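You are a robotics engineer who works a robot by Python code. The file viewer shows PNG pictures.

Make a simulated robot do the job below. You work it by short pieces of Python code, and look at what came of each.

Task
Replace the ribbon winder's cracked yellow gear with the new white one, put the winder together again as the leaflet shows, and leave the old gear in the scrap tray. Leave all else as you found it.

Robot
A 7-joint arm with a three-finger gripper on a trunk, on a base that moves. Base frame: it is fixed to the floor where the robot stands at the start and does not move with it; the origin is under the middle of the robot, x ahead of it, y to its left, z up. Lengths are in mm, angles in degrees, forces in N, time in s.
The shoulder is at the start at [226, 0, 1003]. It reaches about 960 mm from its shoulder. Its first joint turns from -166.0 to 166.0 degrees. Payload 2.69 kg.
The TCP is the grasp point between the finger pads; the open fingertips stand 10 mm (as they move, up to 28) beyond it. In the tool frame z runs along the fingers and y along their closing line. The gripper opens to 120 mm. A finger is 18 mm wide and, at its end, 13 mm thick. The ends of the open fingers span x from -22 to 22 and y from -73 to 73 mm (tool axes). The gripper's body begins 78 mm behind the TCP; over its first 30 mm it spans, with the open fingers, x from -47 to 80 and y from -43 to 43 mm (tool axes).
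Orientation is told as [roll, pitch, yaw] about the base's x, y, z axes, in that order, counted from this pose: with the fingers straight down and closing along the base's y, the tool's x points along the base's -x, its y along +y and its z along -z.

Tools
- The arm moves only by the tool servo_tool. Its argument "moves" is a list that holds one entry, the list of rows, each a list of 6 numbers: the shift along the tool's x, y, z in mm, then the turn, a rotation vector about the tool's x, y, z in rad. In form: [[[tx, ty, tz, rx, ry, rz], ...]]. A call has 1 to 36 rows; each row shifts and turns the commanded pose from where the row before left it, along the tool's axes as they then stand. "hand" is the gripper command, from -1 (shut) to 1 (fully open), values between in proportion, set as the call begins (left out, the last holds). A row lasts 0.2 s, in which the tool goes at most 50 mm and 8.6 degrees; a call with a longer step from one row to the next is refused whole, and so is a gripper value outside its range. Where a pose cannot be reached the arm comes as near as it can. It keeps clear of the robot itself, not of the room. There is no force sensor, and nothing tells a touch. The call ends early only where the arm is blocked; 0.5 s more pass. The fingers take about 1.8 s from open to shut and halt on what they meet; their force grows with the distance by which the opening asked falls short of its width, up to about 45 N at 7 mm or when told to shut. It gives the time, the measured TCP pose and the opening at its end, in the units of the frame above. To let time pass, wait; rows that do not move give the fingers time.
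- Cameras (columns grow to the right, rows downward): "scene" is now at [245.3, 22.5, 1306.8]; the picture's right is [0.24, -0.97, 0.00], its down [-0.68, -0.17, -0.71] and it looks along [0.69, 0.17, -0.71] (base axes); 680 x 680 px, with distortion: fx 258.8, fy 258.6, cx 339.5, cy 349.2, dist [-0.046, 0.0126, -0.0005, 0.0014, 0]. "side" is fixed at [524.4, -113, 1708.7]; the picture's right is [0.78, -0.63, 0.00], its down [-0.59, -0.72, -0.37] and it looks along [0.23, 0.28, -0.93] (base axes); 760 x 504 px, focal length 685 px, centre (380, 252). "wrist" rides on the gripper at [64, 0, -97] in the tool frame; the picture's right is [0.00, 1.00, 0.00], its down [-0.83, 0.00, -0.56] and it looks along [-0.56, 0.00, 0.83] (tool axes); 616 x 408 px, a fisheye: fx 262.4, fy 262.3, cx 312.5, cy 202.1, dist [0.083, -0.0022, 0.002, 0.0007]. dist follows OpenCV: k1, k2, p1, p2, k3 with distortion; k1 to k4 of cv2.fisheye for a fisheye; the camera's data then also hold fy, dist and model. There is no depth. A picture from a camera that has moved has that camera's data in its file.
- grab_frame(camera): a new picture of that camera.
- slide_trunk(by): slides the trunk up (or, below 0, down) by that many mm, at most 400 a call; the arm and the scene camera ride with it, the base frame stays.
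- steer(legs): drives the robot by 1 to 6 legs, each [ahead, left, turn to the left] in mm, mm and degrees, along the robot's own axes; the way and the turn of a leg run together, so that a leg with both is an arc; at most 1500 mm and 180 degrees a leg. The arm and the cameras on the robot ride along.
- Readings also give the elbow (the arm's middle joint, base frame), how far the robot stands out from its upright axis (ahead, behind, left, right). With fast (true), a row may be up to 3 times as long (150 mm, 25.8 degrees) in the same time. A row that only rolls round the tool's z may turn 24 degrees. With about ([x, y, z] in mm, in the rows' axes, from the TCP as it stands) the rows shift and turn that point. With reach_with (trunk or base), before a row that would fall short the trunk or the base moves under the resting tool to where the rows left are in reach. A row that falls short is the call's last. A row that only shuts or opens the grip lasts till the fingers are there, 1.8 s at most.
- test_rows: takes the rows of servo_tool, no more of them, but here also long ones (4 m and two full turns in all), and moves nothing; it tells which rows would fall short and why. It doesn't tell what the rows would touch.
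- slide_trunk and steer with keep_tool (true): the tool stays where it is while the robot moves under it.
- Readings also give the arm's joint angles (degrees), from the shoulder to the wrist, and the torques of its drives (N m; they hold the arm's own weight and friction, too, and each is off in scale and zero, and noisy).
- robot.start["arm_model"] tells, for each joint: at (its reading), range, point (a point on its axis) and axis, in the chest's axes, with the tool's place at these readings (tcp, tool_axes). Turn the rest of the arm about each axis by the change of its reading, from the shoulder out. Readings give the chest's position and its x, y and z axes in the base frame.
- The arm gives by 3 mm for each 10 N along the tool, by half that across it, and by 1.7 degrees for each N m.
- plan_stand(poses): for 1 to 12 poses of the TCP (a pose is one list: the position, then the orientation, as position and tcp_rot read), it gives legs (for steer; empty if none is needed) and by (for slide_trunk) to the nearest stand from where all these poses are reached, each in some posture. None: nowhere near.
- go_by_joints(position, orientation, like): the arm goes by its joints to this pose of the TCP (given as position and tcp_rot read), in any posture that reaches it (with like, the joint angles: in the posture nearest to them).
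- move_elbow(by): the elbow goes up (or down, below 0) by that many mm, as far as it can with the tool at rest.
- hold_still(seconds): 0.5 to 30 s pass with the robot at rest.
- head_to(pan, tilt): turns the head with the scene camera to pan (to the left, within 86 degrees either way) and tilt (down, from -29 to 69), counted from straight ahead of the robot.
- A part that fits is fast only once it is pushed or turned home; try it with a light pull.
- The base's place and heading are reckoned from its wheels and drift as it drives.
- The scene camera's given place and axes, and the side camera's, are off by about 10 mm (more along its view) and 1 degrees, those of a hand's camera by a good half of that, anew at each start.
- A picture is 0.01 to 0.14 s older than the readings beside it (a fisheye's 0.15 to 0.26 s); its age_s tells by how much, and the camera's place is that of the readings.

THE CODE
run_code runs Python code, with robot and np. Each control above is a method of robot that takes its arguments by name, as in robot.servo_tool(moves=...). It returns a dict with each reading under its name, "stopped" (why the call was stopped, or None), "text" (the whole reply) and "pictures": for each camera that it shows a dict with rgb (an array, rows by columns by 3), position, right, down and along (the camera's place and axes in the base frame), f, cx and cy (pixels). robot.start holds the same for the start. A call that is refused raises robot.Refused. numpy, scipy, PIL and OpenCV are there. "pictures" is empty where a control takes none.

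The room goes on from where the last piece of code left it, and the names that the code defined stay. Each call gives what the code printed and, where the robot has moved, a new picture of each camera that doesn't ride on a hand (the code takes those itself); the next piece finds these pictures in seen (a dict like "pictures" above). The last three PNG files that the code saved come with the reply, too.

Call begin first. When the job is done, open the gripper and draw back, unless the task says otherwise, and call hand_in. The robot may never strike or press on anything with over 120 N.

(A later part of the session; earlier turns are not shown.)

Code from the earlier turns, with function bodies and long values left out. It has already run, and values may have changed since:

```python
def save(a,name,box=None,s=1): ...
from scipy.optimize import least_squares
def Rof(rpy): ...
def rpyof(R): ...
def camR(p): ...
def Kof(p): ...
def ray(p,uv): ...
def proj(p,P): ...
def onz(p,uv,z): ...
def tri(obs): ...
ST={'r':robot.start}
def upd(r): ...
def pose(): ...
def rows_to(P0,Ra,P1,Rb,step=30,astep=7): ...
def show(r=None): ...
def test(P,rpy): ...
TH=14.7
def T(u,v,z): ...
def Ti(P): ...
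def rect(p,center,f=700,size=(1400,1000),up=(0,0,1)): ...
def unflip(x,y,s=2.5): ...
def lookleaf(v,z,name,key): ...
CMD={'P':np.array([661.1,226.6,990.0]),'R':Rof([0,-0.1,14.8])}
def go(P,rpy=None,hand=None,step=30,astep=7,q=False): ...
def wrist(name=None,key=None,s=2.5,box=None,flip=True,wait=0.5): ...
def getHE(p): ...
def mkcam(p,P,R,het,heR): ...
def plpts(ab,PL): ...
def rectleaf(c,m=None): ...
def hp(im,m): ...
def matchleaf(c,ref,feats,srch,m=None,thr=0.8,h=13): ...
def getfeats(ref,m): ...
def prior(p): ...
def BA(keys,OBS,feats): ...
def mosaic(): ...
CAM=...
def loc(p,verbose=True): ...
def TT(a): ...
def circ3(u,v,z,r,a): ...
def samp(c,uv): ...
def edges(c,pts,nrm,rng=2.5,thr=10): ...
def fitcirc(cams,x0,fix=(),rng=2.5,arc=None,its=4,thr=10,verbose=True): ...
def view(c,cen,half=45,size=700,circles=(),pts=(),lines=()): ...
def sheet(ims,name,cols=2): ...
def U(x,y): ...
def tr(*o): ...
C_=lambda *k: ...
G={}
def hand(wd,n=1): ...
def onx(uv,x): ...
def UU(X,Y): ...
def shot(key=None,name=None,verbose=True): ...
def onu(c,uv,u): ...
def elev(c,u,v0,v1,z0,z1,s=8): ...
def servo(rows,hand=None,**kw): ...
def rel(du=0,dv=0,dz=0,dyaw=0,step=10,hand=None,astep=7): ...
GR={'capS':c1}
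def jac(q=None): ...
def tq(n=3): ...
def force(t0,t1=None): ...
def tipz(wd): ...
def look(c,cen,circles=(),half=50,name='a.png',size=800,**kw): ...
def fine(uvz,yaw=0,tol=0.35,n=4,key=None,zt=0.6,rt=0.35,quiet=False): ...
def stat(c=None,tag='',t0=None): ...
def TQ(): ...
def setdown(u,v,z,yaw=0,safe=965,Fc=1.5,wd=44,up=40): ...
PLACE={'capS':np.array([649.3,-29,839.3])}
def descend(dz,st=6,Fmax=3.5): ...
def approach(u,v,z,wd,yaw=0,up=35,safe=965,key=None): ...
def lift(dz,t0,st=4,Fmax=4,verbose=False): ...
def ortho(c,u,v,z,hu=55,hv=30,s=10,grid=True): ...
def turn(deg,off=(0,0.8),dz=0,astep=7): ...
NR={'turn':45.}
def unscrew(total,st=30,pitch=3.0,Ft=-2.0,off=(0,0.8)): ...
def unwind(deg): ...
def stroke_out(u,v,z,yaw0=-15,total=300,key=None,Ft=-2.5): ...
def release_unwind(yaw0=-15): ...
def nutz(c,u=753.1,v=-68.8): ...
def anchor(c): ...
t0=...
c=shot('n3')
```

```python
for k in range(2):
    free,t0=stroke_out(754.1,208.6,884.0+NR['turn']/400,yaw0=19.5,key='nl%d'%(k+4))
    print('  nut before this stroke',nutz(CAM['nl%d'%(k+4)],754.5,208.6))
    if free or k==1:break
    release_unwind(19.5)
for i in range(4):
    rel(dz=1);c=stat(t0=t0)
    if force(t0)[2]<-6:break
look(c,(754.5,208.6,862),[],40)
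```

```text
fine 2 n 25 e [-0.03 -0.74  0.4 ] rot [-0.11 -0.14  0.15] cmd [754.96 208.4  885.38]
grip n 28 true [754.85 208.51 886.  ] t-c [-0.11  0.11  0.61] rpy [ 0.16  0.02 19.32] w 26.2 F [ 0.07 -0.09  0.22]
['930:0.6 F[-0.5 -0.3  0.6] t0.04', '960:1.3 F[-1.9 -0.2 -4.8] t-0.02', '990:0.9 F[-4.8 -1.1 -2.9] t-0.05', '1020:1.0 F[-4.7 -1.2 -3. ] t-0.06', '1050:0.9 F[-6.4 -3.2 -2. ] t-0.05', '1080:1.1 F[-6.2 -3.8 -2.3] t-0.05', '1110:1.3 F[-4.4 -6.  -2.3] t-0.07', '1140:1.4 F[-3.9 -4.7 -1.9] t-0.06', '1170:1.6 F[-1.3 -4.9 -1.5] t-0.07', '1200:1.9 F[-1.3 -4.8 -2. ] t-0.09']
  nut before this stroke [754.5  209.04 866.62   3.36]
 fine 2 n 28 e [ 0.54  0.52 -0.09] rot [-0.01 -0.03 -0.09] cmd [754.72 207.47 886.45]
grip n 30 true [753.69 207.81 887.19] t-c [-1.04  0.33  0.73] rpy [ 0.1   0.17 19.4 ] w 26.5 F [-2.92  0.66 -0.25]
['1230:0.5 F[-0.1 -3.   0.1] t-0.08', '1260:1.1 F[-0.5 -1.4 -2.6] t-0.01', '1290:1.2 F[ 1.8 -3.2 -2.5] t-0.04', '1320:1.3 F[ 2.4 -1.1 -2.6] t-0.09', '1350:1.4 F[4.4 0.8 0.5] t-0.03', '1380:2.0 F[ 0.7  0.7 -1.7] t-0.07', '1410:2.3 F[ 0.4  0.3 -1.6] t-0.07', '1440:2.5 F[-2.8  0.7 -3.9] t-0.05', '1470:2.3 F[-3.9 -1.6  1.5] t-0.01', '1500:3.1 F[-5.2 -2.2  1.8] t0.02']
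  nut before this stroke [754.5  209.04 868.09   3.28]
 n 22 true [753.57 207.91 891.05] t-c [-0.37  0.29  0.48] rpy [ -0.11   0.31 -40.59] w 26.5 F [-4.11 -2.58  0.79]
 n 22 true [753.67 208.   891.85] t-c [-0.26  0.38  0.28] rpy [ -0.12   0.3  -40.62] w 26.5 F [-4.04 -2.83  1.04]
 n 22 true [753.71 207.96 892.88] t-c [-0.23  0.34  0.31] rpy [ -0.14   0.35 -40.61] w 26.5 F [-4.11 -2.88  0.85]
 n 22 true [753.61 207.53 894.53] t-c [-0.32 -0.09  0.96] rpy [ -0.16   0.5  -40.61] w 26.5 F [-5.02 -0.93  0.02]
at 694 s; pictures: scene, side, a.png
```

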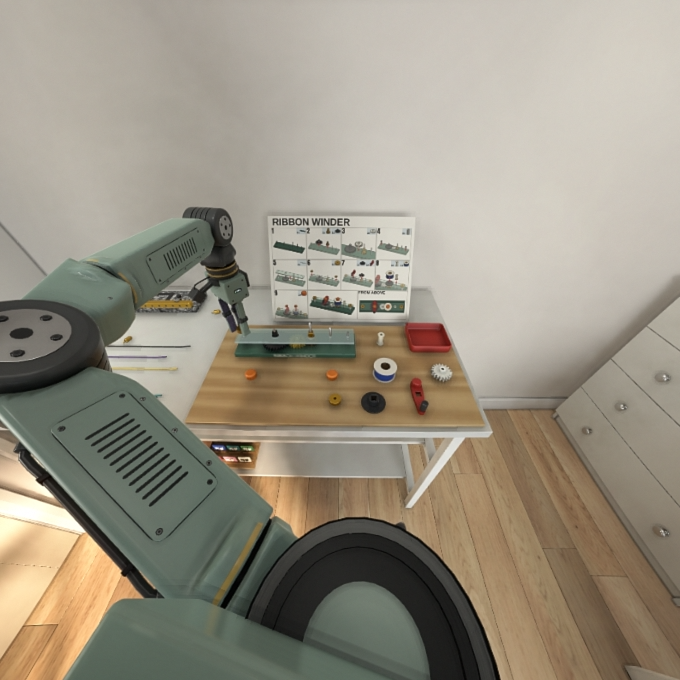

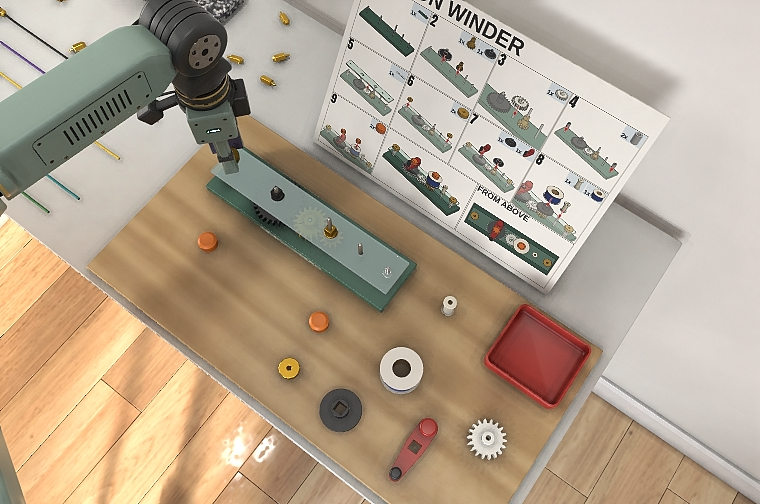

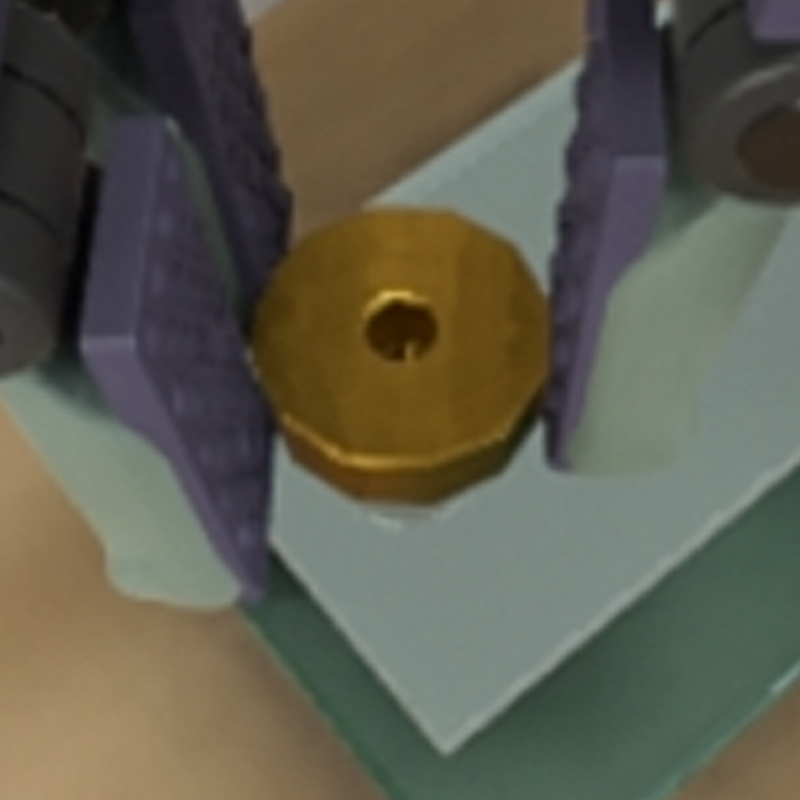

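```python
lift(12,TQ(),4);rel(dz=45,step=15)
unwind(300);c=stat();CAM['nlh']=c
PLACE['nutL']=setdown(575,150,841,yaw=19.5,Fc=1.2)
rel(dz=0.6);hand(42);rel(dz=50,step=10);c=shot('nlp')
go(T(575,150,965),q=True);hand(120)
for i,(a,b) in enumerate([((760,190,925),(0,0,10)),((760,110,925),(0,0,0)),((760,30,935),(0,0,0)),((760,-50,925),(0,0,0)),((700,-40,900),(0,-25,0)),((700,80,900),(0,-25,0)),((700,170,900),(0,-25,0))]):
    go(T(*a),[b[0],b[1],TH+b[2]],q=True);shot('q%d'%i)
sheet([view(CAM[k],cen,55,600) for k,cen in [('q0',(754,190,852)),('q1',(754,110,852)),('q3',(753,-45,852)),('q6',(754,190,852)),('q5',(754,75,852)),('q4',(753,-25,860))]],'a.png',3)
```

```text
n 62 true [753.83 208.32 951.  ] t-c [-0.1   0.7   0.43] rpy [ 0.08 -0.07 19.32] w 26.5 F 
contact cmd [575. 150. 838.] meas [573.77 150.11 841.9 ] F [0.58 0.56 2.57] i 8
loc n 24 rms 0.06 tcp [574.95 150.26 889.12] rpy [ 0.09 -0.08 19.49] -cmd [-0.05  0.26  0.52]
loc n 26 rms 0.04 tcp [759.37 191.17 925.09] rpy [ 0.13  0.05 10.14] -cmd [-0.63  1.17  0.09]
loc n 50 rms 0.04 tcp [760.59 109.61 925.66] rpy [-0.01 -0.07 -0.23] -cmd [ 0.59 -0.39  0.66]
loc n 63 rms 0.04 tcp [759.95  30.74 936.15] rpy [ 0.03 -0.09 -0.21] -cmd [-0.05  0.74  1.15]
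loc n 60 rms 0.06 tcp [760.48 -50.85 925.31] rpy [ 0.02  0.01 -0.18] -cmd [ 0.48 -0.85  0.31]
loc n 117 rms 0.05 tcp [700.22 -39.67 900.91] rpy [  0.36 -24.88  -0.29] -cmd [0.22 0.33 0.91]
loc n 74 rms 0.05 tcp [698.56  79.91 901.59] rpy [  0.35 -24.85  -0.23] -cmd [-1.44 -0.09  1.59]
loc n 75 rms 0.04 tcp [699.94 170.87 900.93] rpy [  0.36 -24.81  -0.31] -cmd [-0.06  0.87  0.93]
at 734 s; pictures: scene, side, a.png
```

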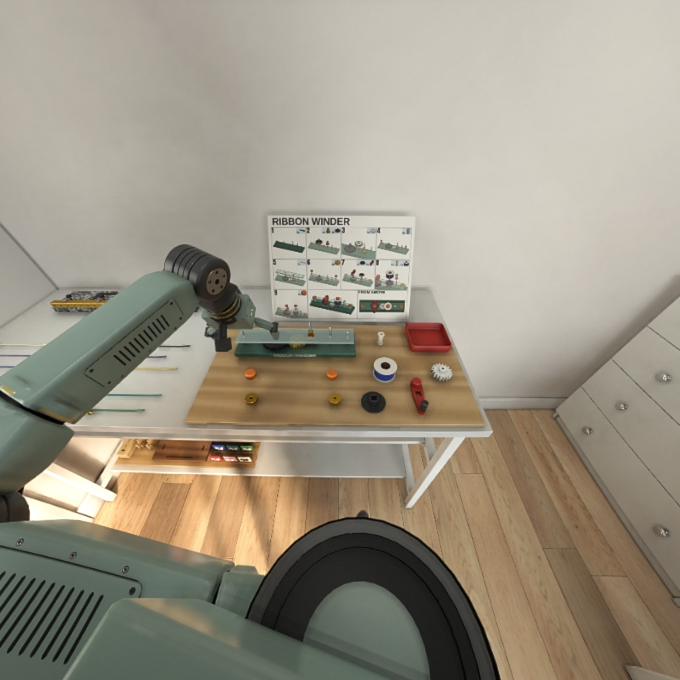

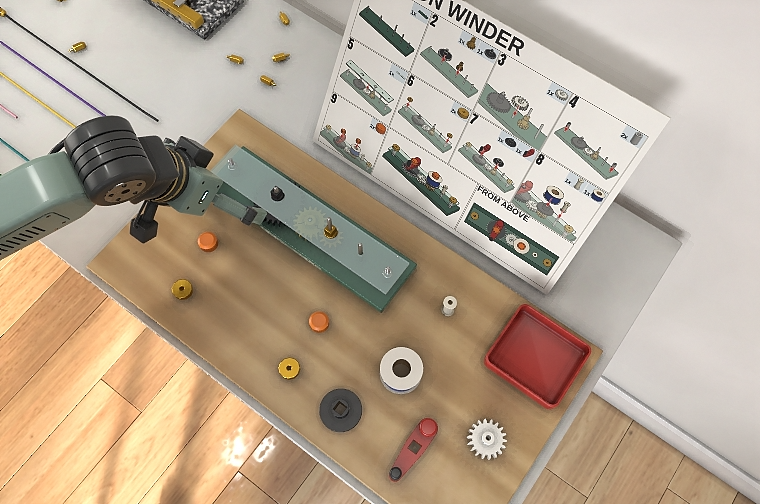

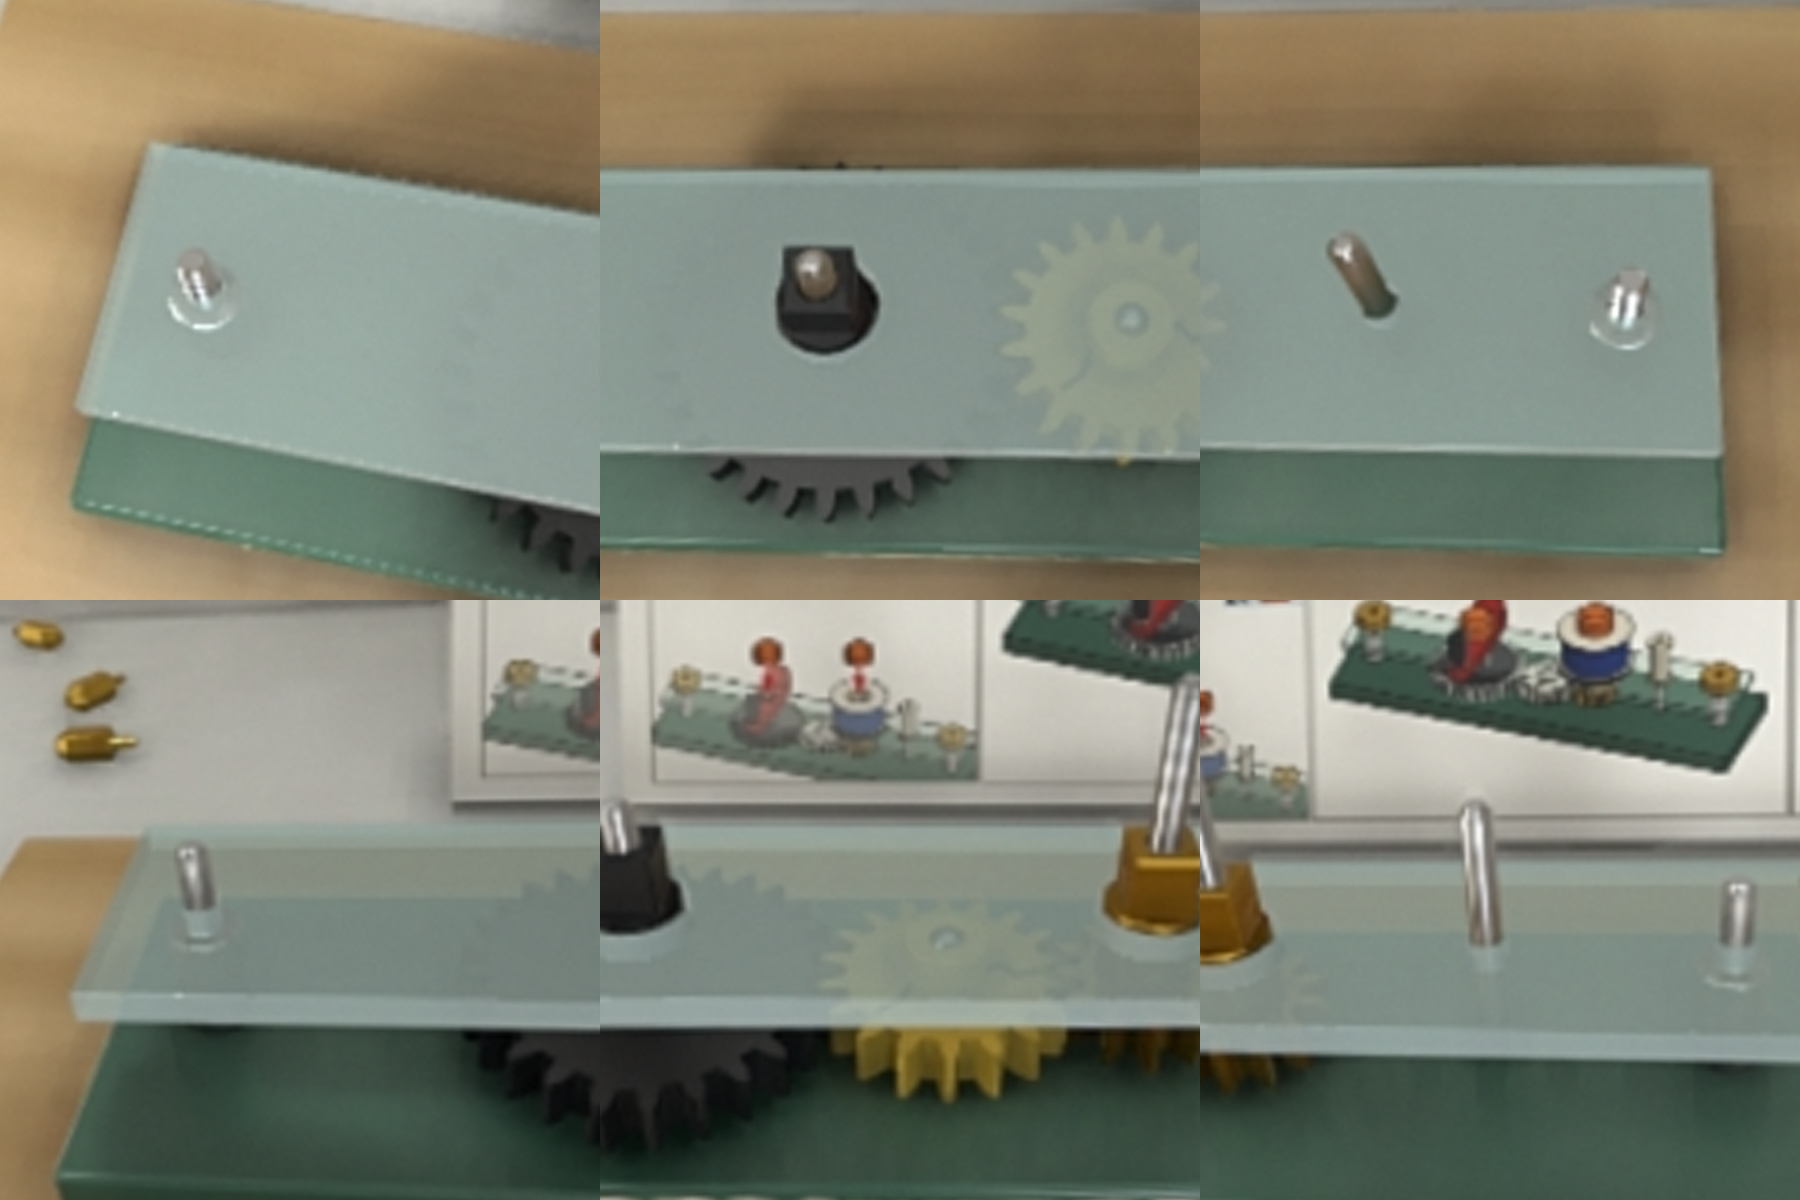

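```python
def fitpin(cams,u,v,z0,z1,r=3.0,rng=2.0,thr=8,verbose=True):
    x=np.array([u,v,r])
    def sil(c,x,z,s):
        d=Ti(c['position'])[:2]-x[:2];L=np.linalg.norm(d);d=d/L;n=np.array([-d[1],d[0]]);k=min(x[2]/L,0.99)
        q=x[:2]+x[2]*(s*n*np.sqrt(1-k*k)+d*k);return TT(np.c_[np.tile(q,(len(z),1)),z])
    for it in range(4):
        D=[]
        for c in cams:
            for s in(1,-1):
                z=np.linspace(z0,z1,10);p0=proj(c,sil(c,x,z,s));t=proj(c,sil(c,x,z+0.1,s))-p0;nr=np.c_[t[:,1],-t[:,0]];nr/=np.linalg.norm(nr,axis=1)[:,None]
                e,ok=edges(c,p0,nr,rng if it<2 else 1.25,thr)
                if ok.sum():D.append((c,s,z[ok],e[ok],nr[ok]))
        f=lambda x:np.concatenate([((proj(c,sil(c,x,z,s))-e)*nr).sum(1) for c,s,z,e,nr in D])
        so=least_squares(f,x,loss='cauchy',f_scale=0.3);x=so.x
    if verbose:print('pin',x,'n',len(so.fun),'mad %.2f'%np.median(np.abs(so.fun)))
    return x
PIN={}
PIN['L']=fitpin(C_('q0','q1','q5','q6'),754.5,208.6,854,861)
PIN['C']=fitpin(C_('q0','q2','q5','q6'),754,123,867,872)
PIN['S']=fitpin(C_('q1','q3','q4','q5'),753.4,28.2,870,892)
PIN['r']=fitpin(C_('q2','q3','q4','q5'),753.1,-22.7,856,876)
PIN['R']=fitpin(C_('q2','q4','q5','q3'),753,-68.7,854,861)
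sheet([ortho(CAM[k],753.7,v,852,35,40,7) for k,v in (('q0',195),('q1',123),('q1',65),('q2',28),('q3',-23),('q3',-60))],'a.png',3)
sheet([elev(CAM['q4'],753.2,50,-90,840,905,10),elev(CAM['q6'],754.2,230,90,840,905,10)],'b.png',1)
```

```text
code49:5: RuntimeWarning: invalid value encountered in sqrt
  q=x[:2]+x[2]*(s*n*np.sqrt(1-k*k)+d*k);return TT(np.c_[np.tile(q,(len(z),1)),z])
pin [754.02 208.52   2.54] n 58 mad 0.18
pin [754.74 122.37   3.25] n 53 mad 0.30
pin [752.96  28.87   2.93] n 60 mad 0.13
pin [752.75 -22.08   2.87] n 62 mad 0.13
pin [753.22 -67.74   2.06] n 62 mad 0.18
at 734 s; pictures: a.png, b.png
```

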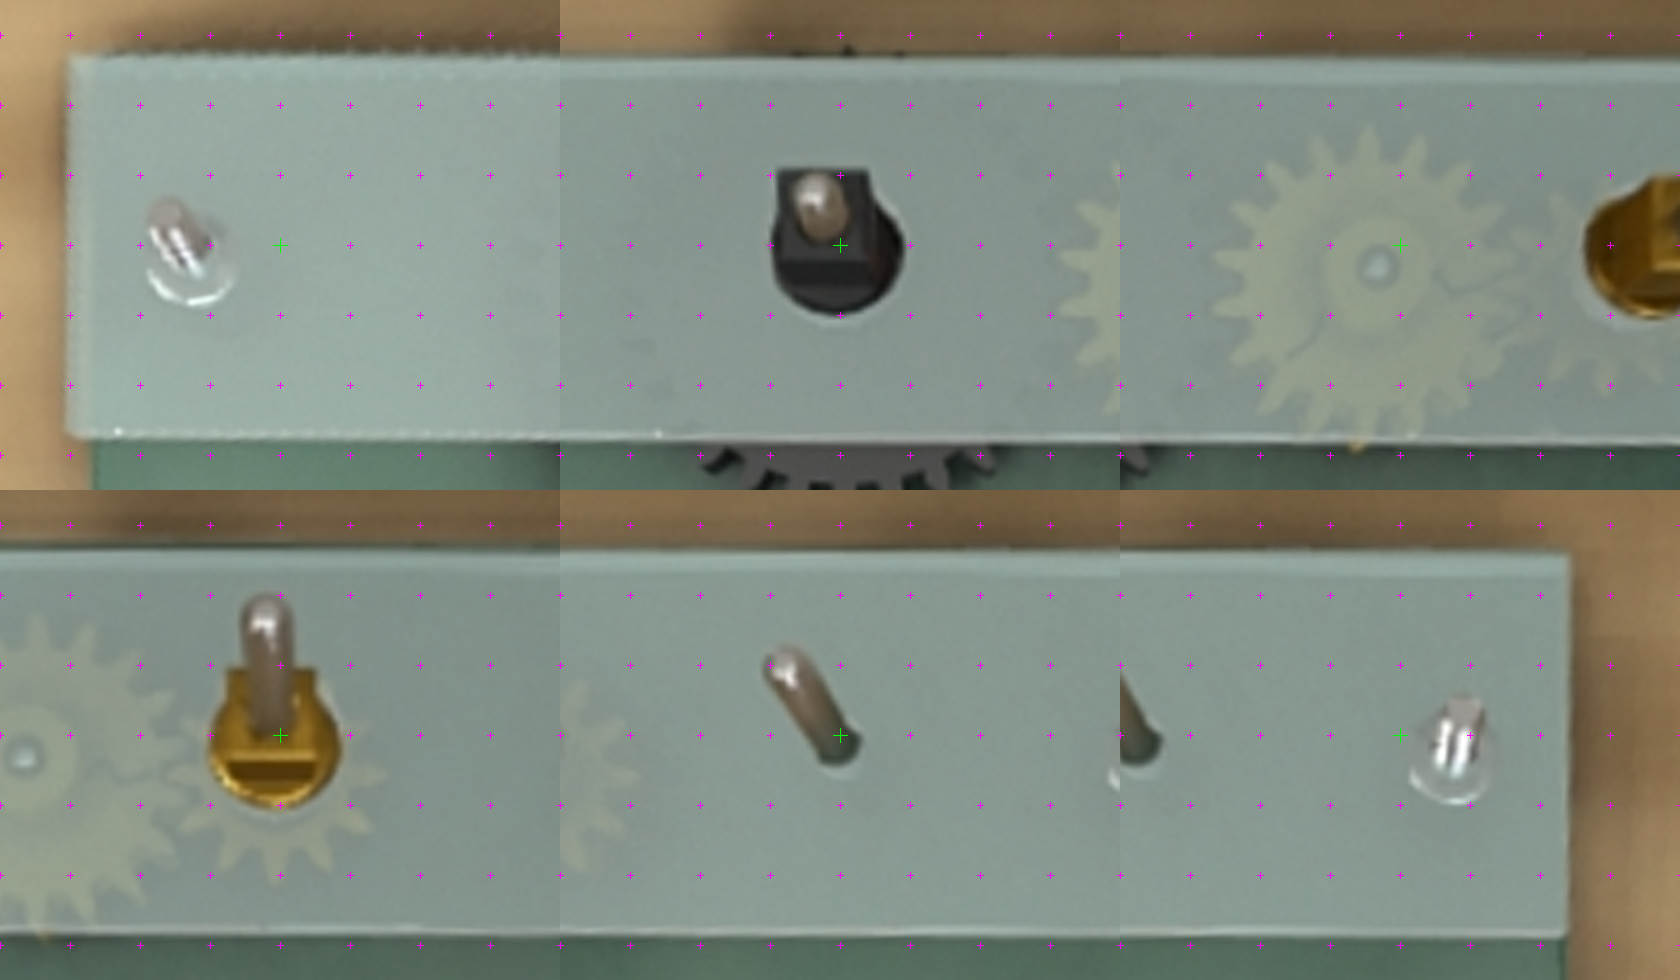

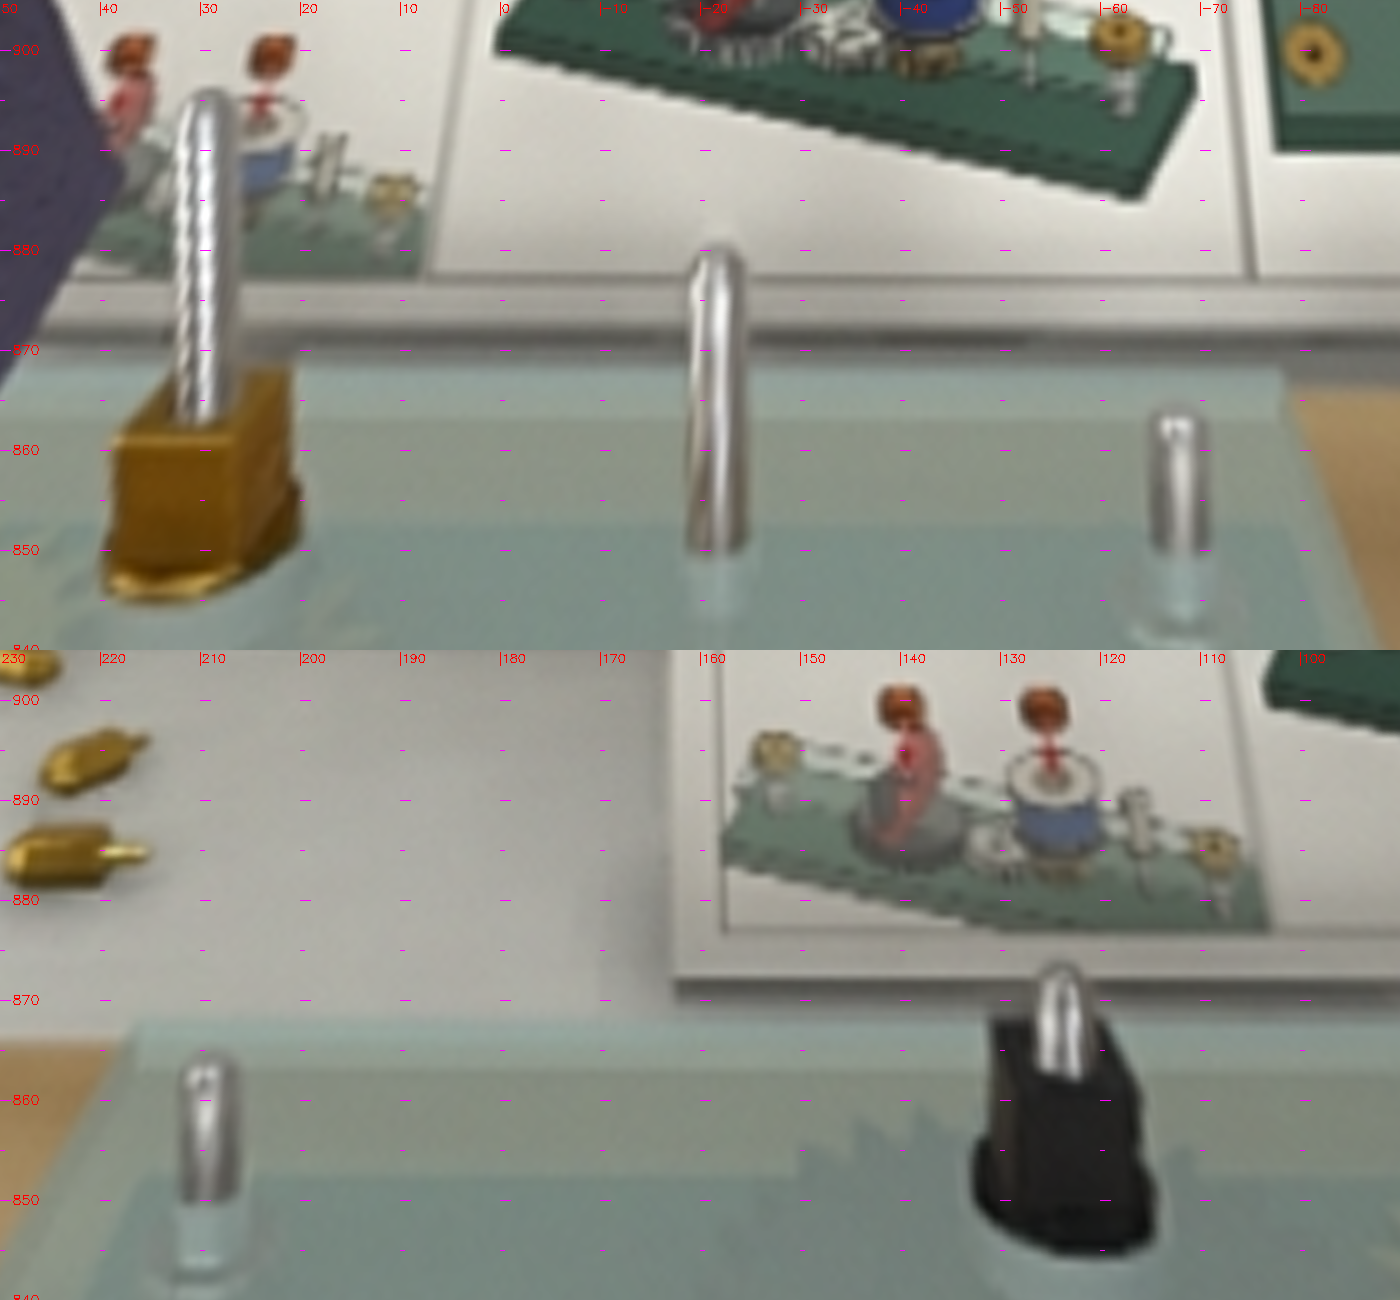

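```python
go(T(720,120,965),[0,0,TH],q=True);hand(72)
go(T(753.3,70.4,965),[0,0,TH+135],q=True)
c=approach(753.3,70.4,869,72,yaw=269.7,up=55,key='pl0')
print(ST['r']['joint angles'])
wrist('a.png',s=2.5,wait=0);
```

```text
fine 2 n 34 e [ 0.5  -0.12  0.15] rot [-0.11  0.15 -0.11] cmd [753.7   71.68 924.14]
 fine 0 n 17 e [ 0.35 -0.43 -0.65] rot [-0.14  0.17 -0.14] cmd [753.7   71.68 870.14]
 fine 1 n 18 e [ 0.33 -0.4  -0.82] rot [-0.15  0.18 -0.14] cmd [753.86  71.49 869.79]
 fine 2 n 17 e [ 0.33 -0.38 -0.66] rot [-0.15  0.22 -0.14] cmd [754.01  71.31 869.27]
 fine 3 n 17 e [0.31 0.61 0.37] rot [-0.13  0.22 -0.13] cmd [754.15  71.13 868.9 ]
[-74.1, 107.6, 92.8, 90.1, 72.6, 87.3, -119.7]
at 758 s; pictures: scene, side, a.png
```

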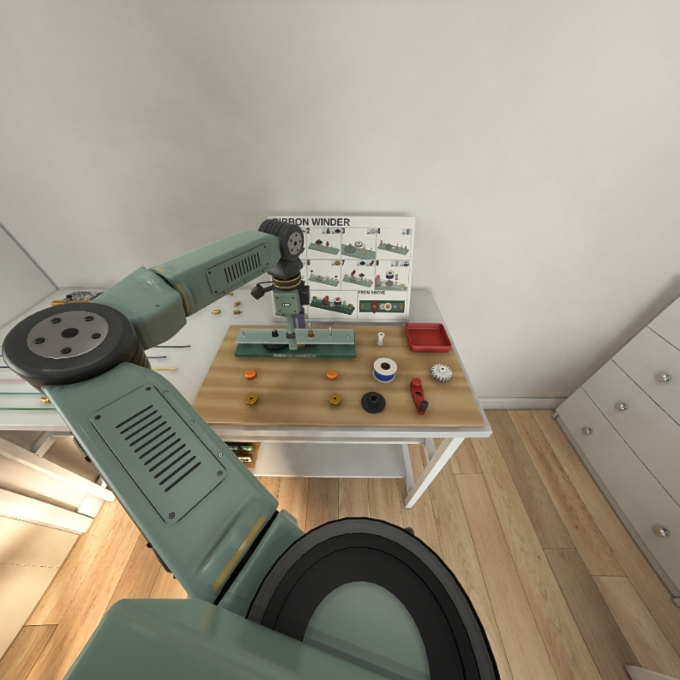

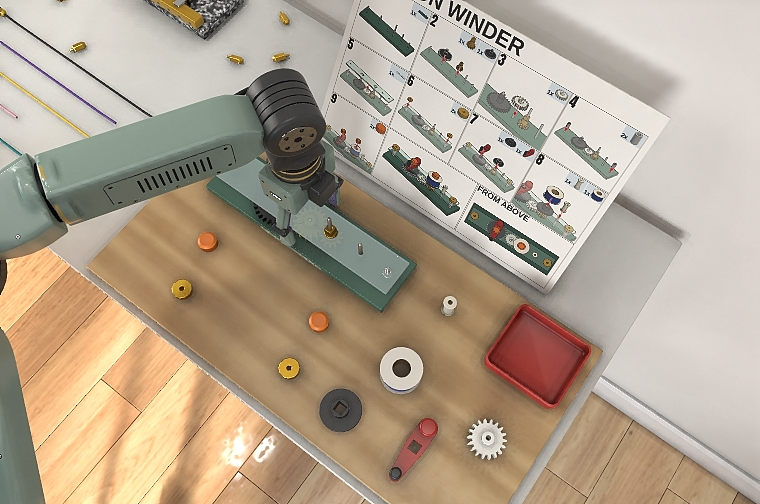

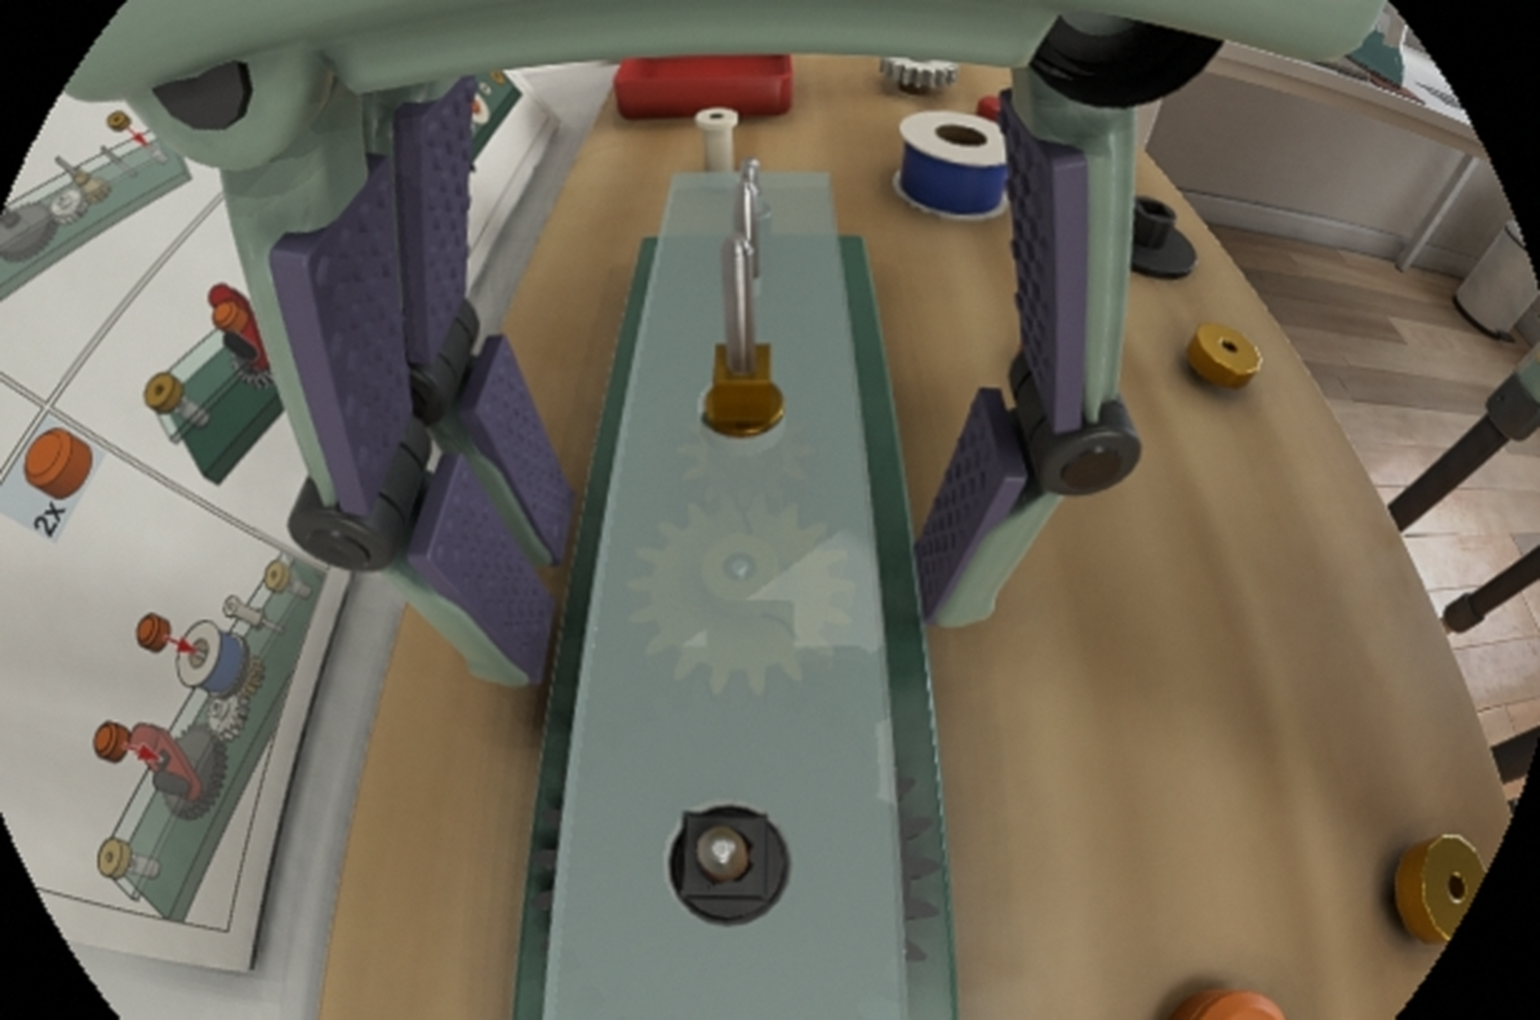

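```python
t0=tq(2);hand(46,2);GR['plate']=stat(tag='grip',t0=t0)
PLS=[GR['plate']]
for i in range(3):
    lift(2,t0,2,Fmax=6);PLS.append(stat(t0=t0))
sheet([view(x,(753.4,70,850),90,800) for x in (PLS[0],PLS[-1])],'a.png',2)
```

```text
grip n 17 true [753.07  69.99 869.09] t-c [-1.08 -1.15  0.19] rpy [  0.1    0.08 -90.24] w 53.8 F [0.3  0.04 0.31]
 n 18 true [753.05  70.81 870.93] t-c [-1.1  -0.33  0.03] rpy [  0.03   0.11 -90.23] w 53.8 F [-0.42 -0.7  -0.75]
 n 18 true [753.06  70.79 872.98] t-c [-1.09 -0.34  0.07] rpy [  0.08   0.12 -90.21] w 53.8 F [-0.13 -0.2  -0.87]
 n 20 true [753.16  71.02 874.34] t-c [-0.99 -0.11 -0.56] rpy [  0.16   0.05 -90.3 ] w 53.8 F [-0.1  -0.03 -0.64]
at 763 s; pictures: scene, side, a.png
```

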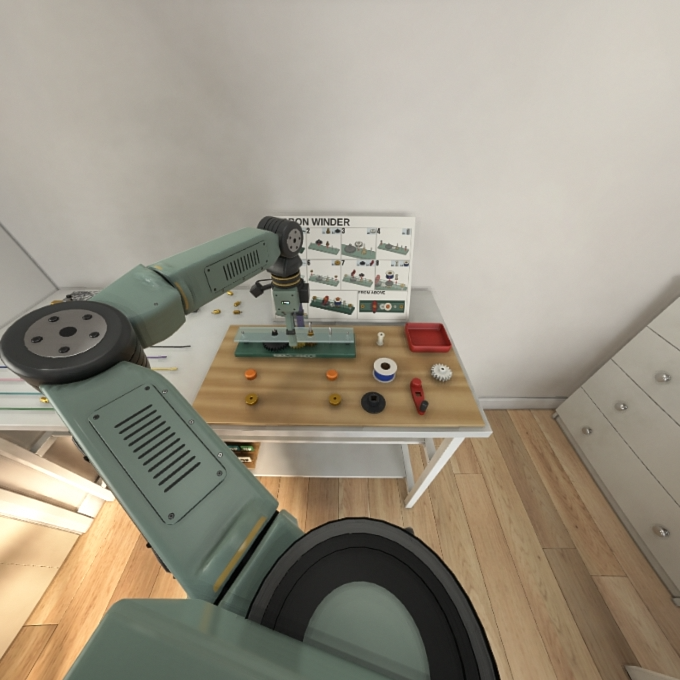

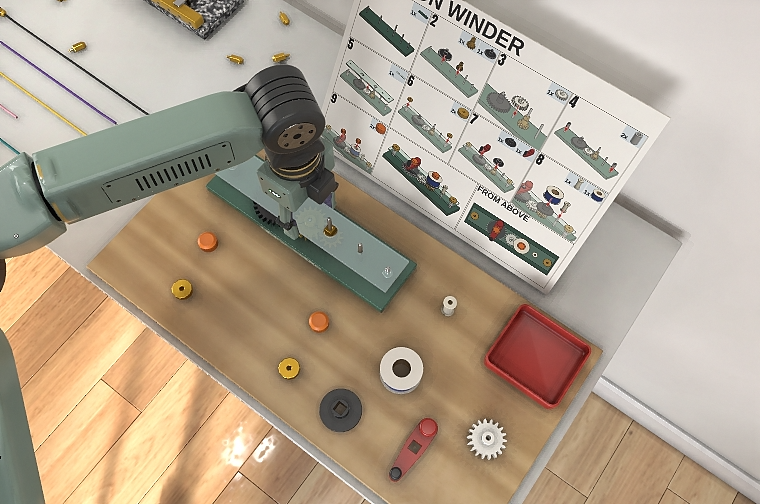

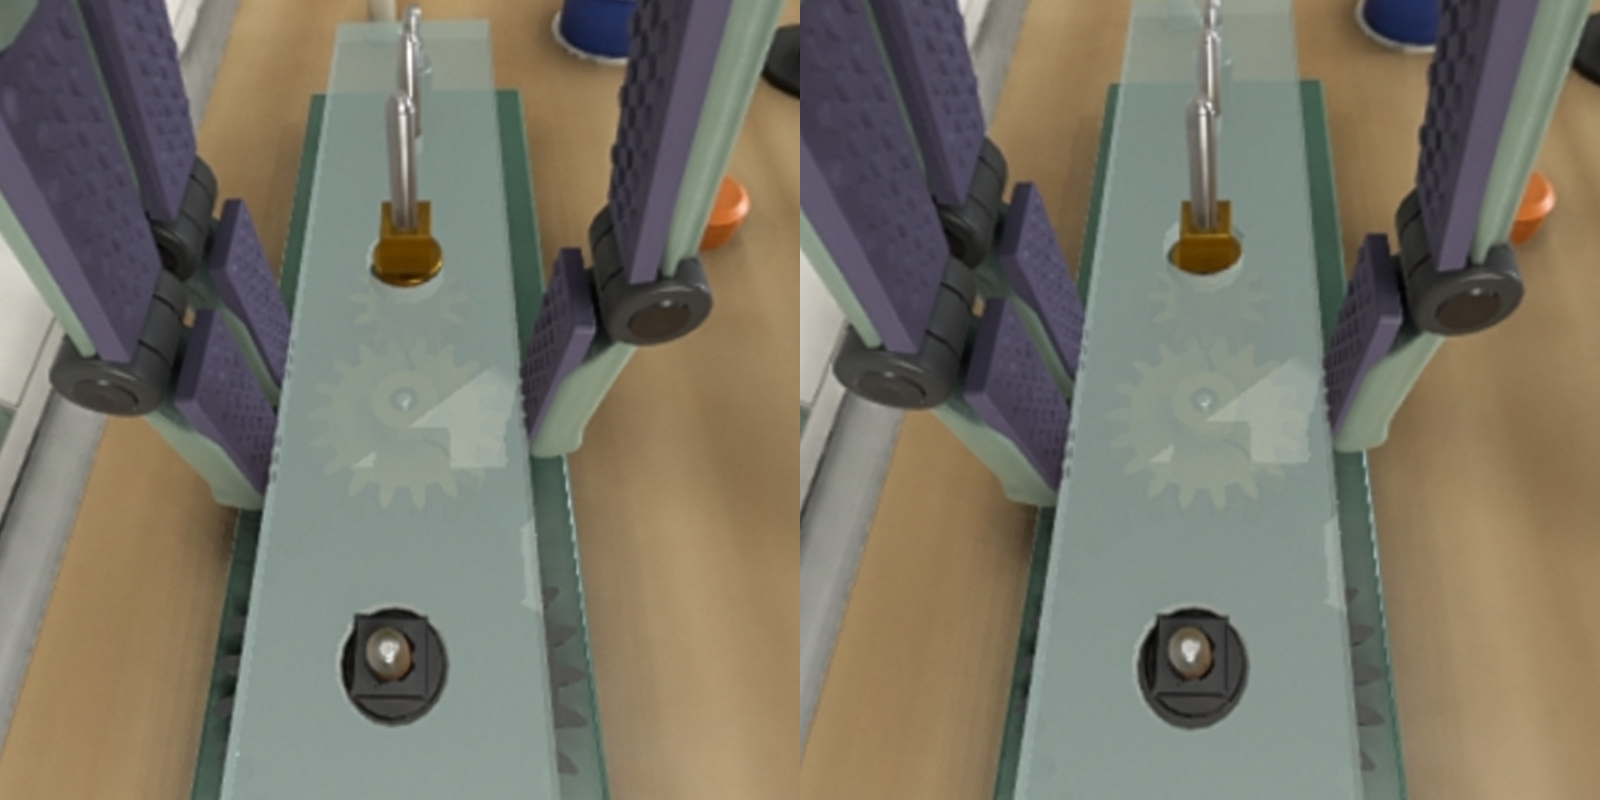

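```python
for d in (4,4,4,4,4,4,4,6,8,12):
    lift(d,t0,4,Fmax=5);PLS.append(stat(t0=t0))
sheet([view(x,(753.4,70,860),90,600) for x in (PLS[5],PLS[7],PLS[9],PLS[10],PLS[12],PLS[13])],'a.png',3)
```

```text
n 22 true [753.15  70.9  879.17] t-c [-1.01 -0.24  0.26] rpy [  0.15   0.08 -90.27] w 53.8 F [ 0.05  0.04 -1.03]
 n 24 true [752.54  70.93 883.76] t-c [-1.61 -0.2   0.86] rpy [  0.06   0.08 -90.27] w 53.8 F [-0.45 -0.26 -0.97]
 n 25 true [753.58  70.81 887.22] t-c [-0.58 -0.33  0.32] rpy [  0.1    0.12 -90.23] w 53.8 F [-0.16 -0.34 -0.88]
 n 27 true [753.67  70.59 891.2 ] t-c [-0.49 -0.54  0.29] rpy [  0.08   0.11 -90.26] w 53.8 F [-0.06 -0.12 -0.92]
 n 26 true [752.74  70.73 894.78] t-c [-1.42 -0.4  -0.12] rpy [  0.02   0.13 -90.24] w 53.8 F [-0.55 -0.18 -0.49]
 n 27 true [752.84  69.78 899.44] t-c [-1.32 -1.36  0.54] rpy [  0.05   0.14 -90.22] w 53.8 F [-0.46 -0.11  0.05]
 n 27 true [753.32  69.93 902.97] t-c [-0.83 -1.21  0.07] rpy [  0.03   0.13 -90.22] w 53.8 F [-0.72 -0.12 -0.35]
 n 29 true [753.46  69.89 909.1 ] t-c [-0.7  -1.24  0.2 ] rpy [  0.06   0.12 -90.23] w 53.8 F [-0.49 -0.34 -0.4 ]
 n 31 true [752.79  69.88 916.99] t-c [-1.36 -1.25  0.09] rpy [  0.05   0.12 -90.24] w 53.8 F [-0.62 -0.18 -0.43]
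 n 36 true [753.39  70.39 929.02] t-c [-0.76 -0.74  0.12] rpy [  0.     0.11 -90.25] w 53.8 F [-0.71 -0.25 -0.19]
at 778 s; pictures: scene, side, a.png
```

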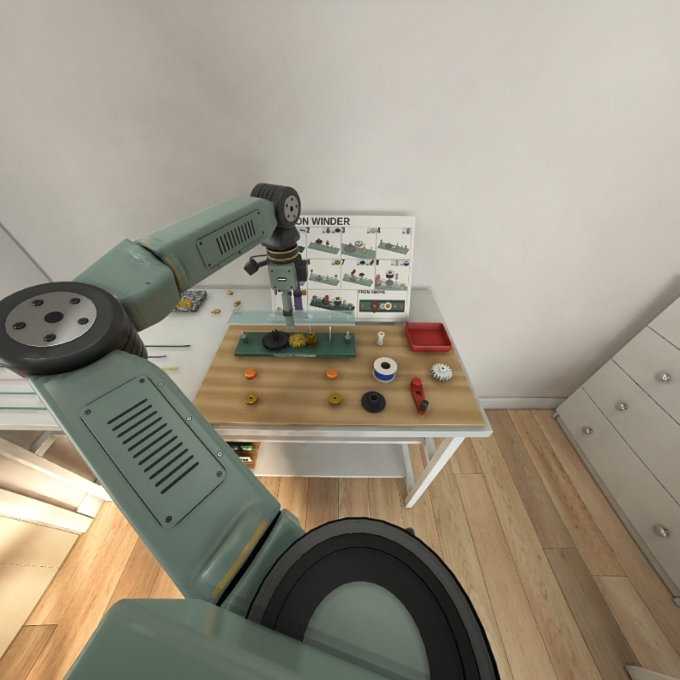

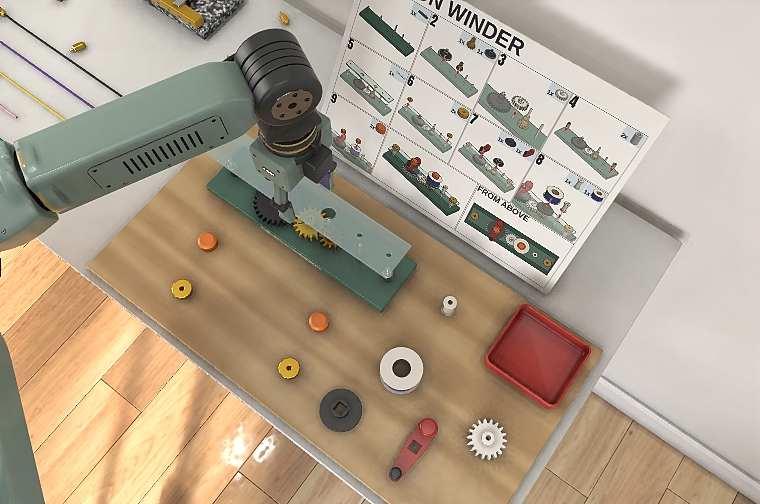

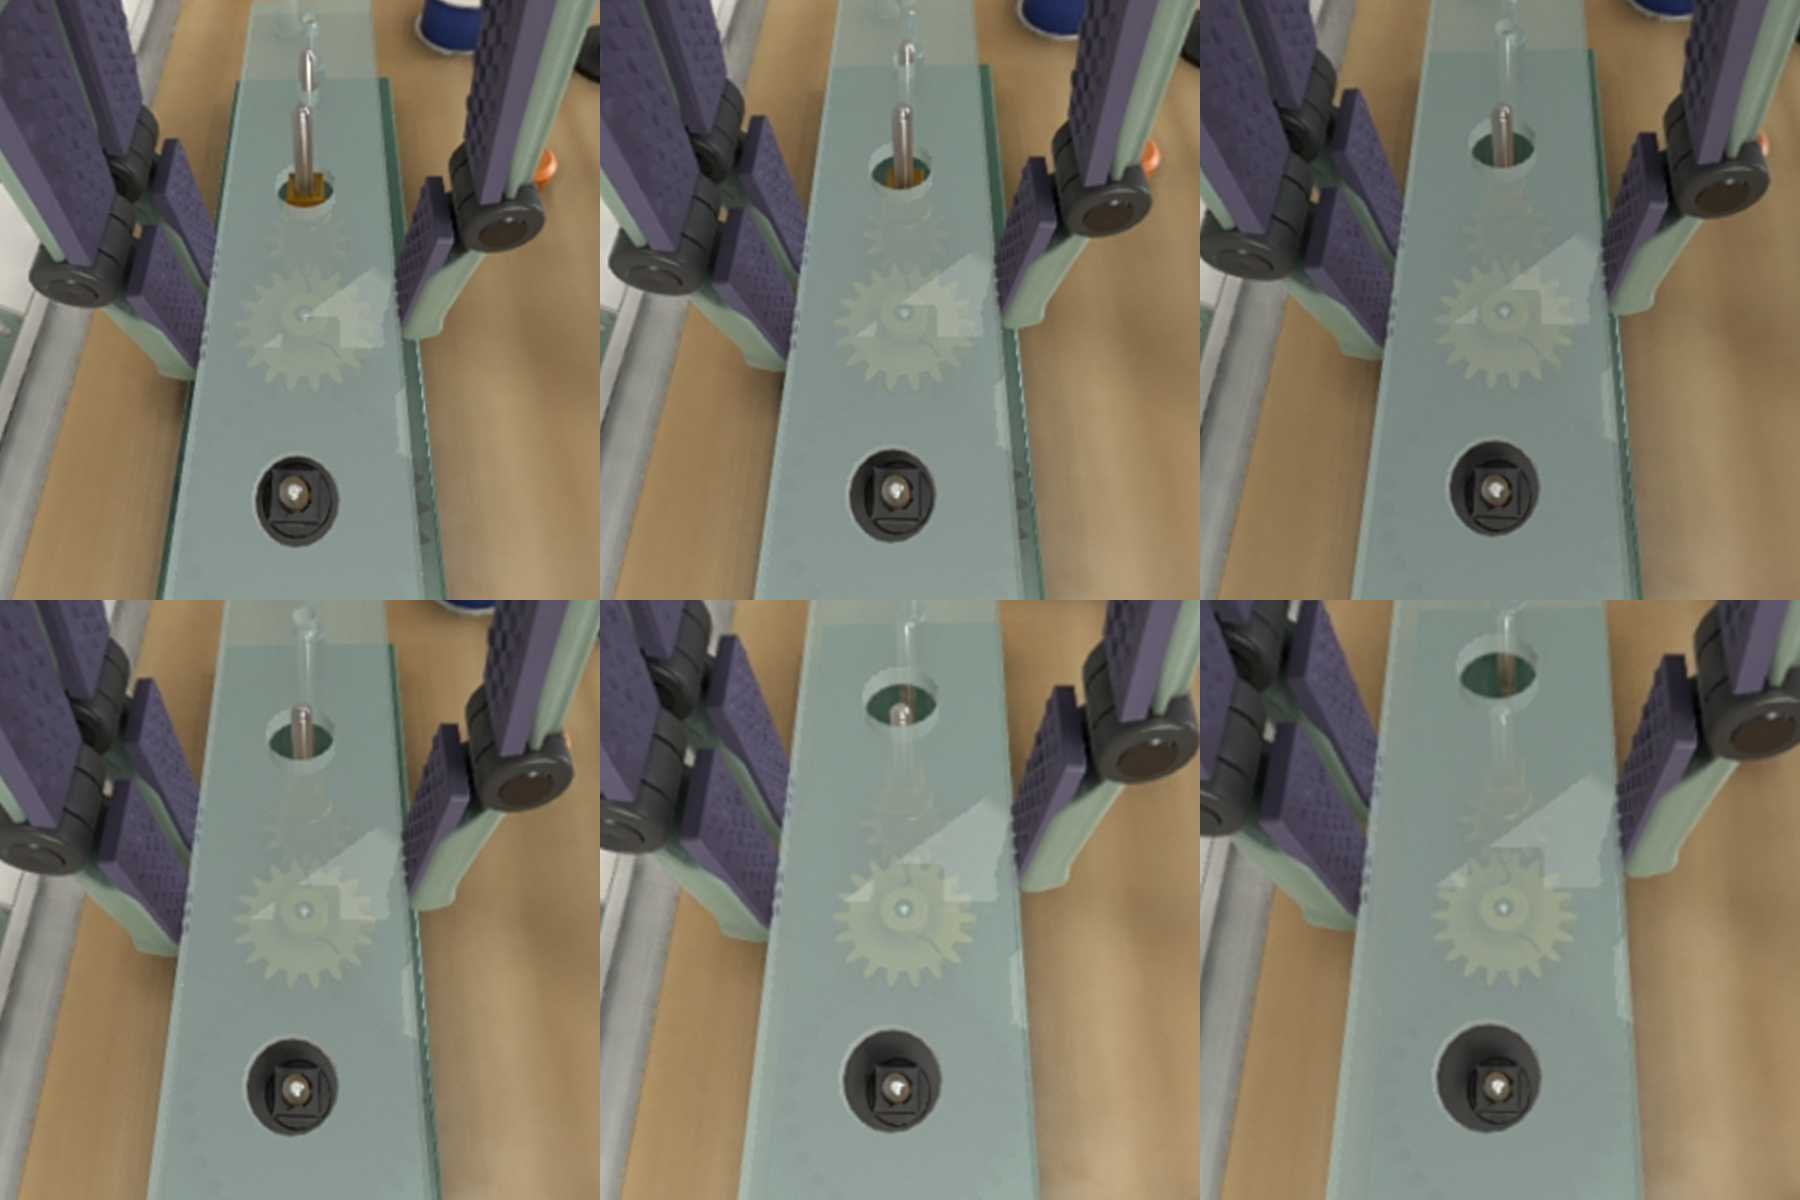

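```python
G['capSp']=fitcirc(C_('np','p0','t3','t0')[:3],(649.5,-29,821,13.3),arc=(70,290))
G['capCp']=fitcirc(C_('nlp','p0','t3'),(649.5,171,821,13.3),arc=(70,290))
PLACE['plate']=setdown(650.5,71,848.5,yaw=269.7,safe=935,Fc=2.0)
c=stat();CAM['plp0']=c
rel(dz=0.4);hand(72);c=stat();CAM['plp1']=c;rel(dz=45,step=10);c=shot('plp2')
sheet([view(CAM[k],(650,70,828),100,600) for k in ('plp0','plp1','plp2')],'a.png',3)
```

```text
circle [649.42 -28.81 818.6   13.49] n 90 mad 0.26
circle [649.47 172.48 818.33  13.4 ] n 135 mad 0.24
contact cmd [650.5  71.  844.5] meas [649.27  72.2  846.2 ] F [0.55 0.19 3.08] i 9
 n 0 true [650.2   71.43 845.08] t-c [-0.3   0.43  0.58] rpy [  0.02   0.09 -90.45] w 53.8 F 
 n 0 true [650.16  71.15 845.57] t-c [-0.34  0.15  0.67] rpy [ -0.01   0.09 -90.45] w 71.8 F 
loc n 23 rms 0.04 tcp [649.12  70.55 890.49] rpy [ -0.1    0.09 -90.69] -cmd [-1.38 -0.45  0.59]
at 797 s; pictures: scene, side, a.png
```

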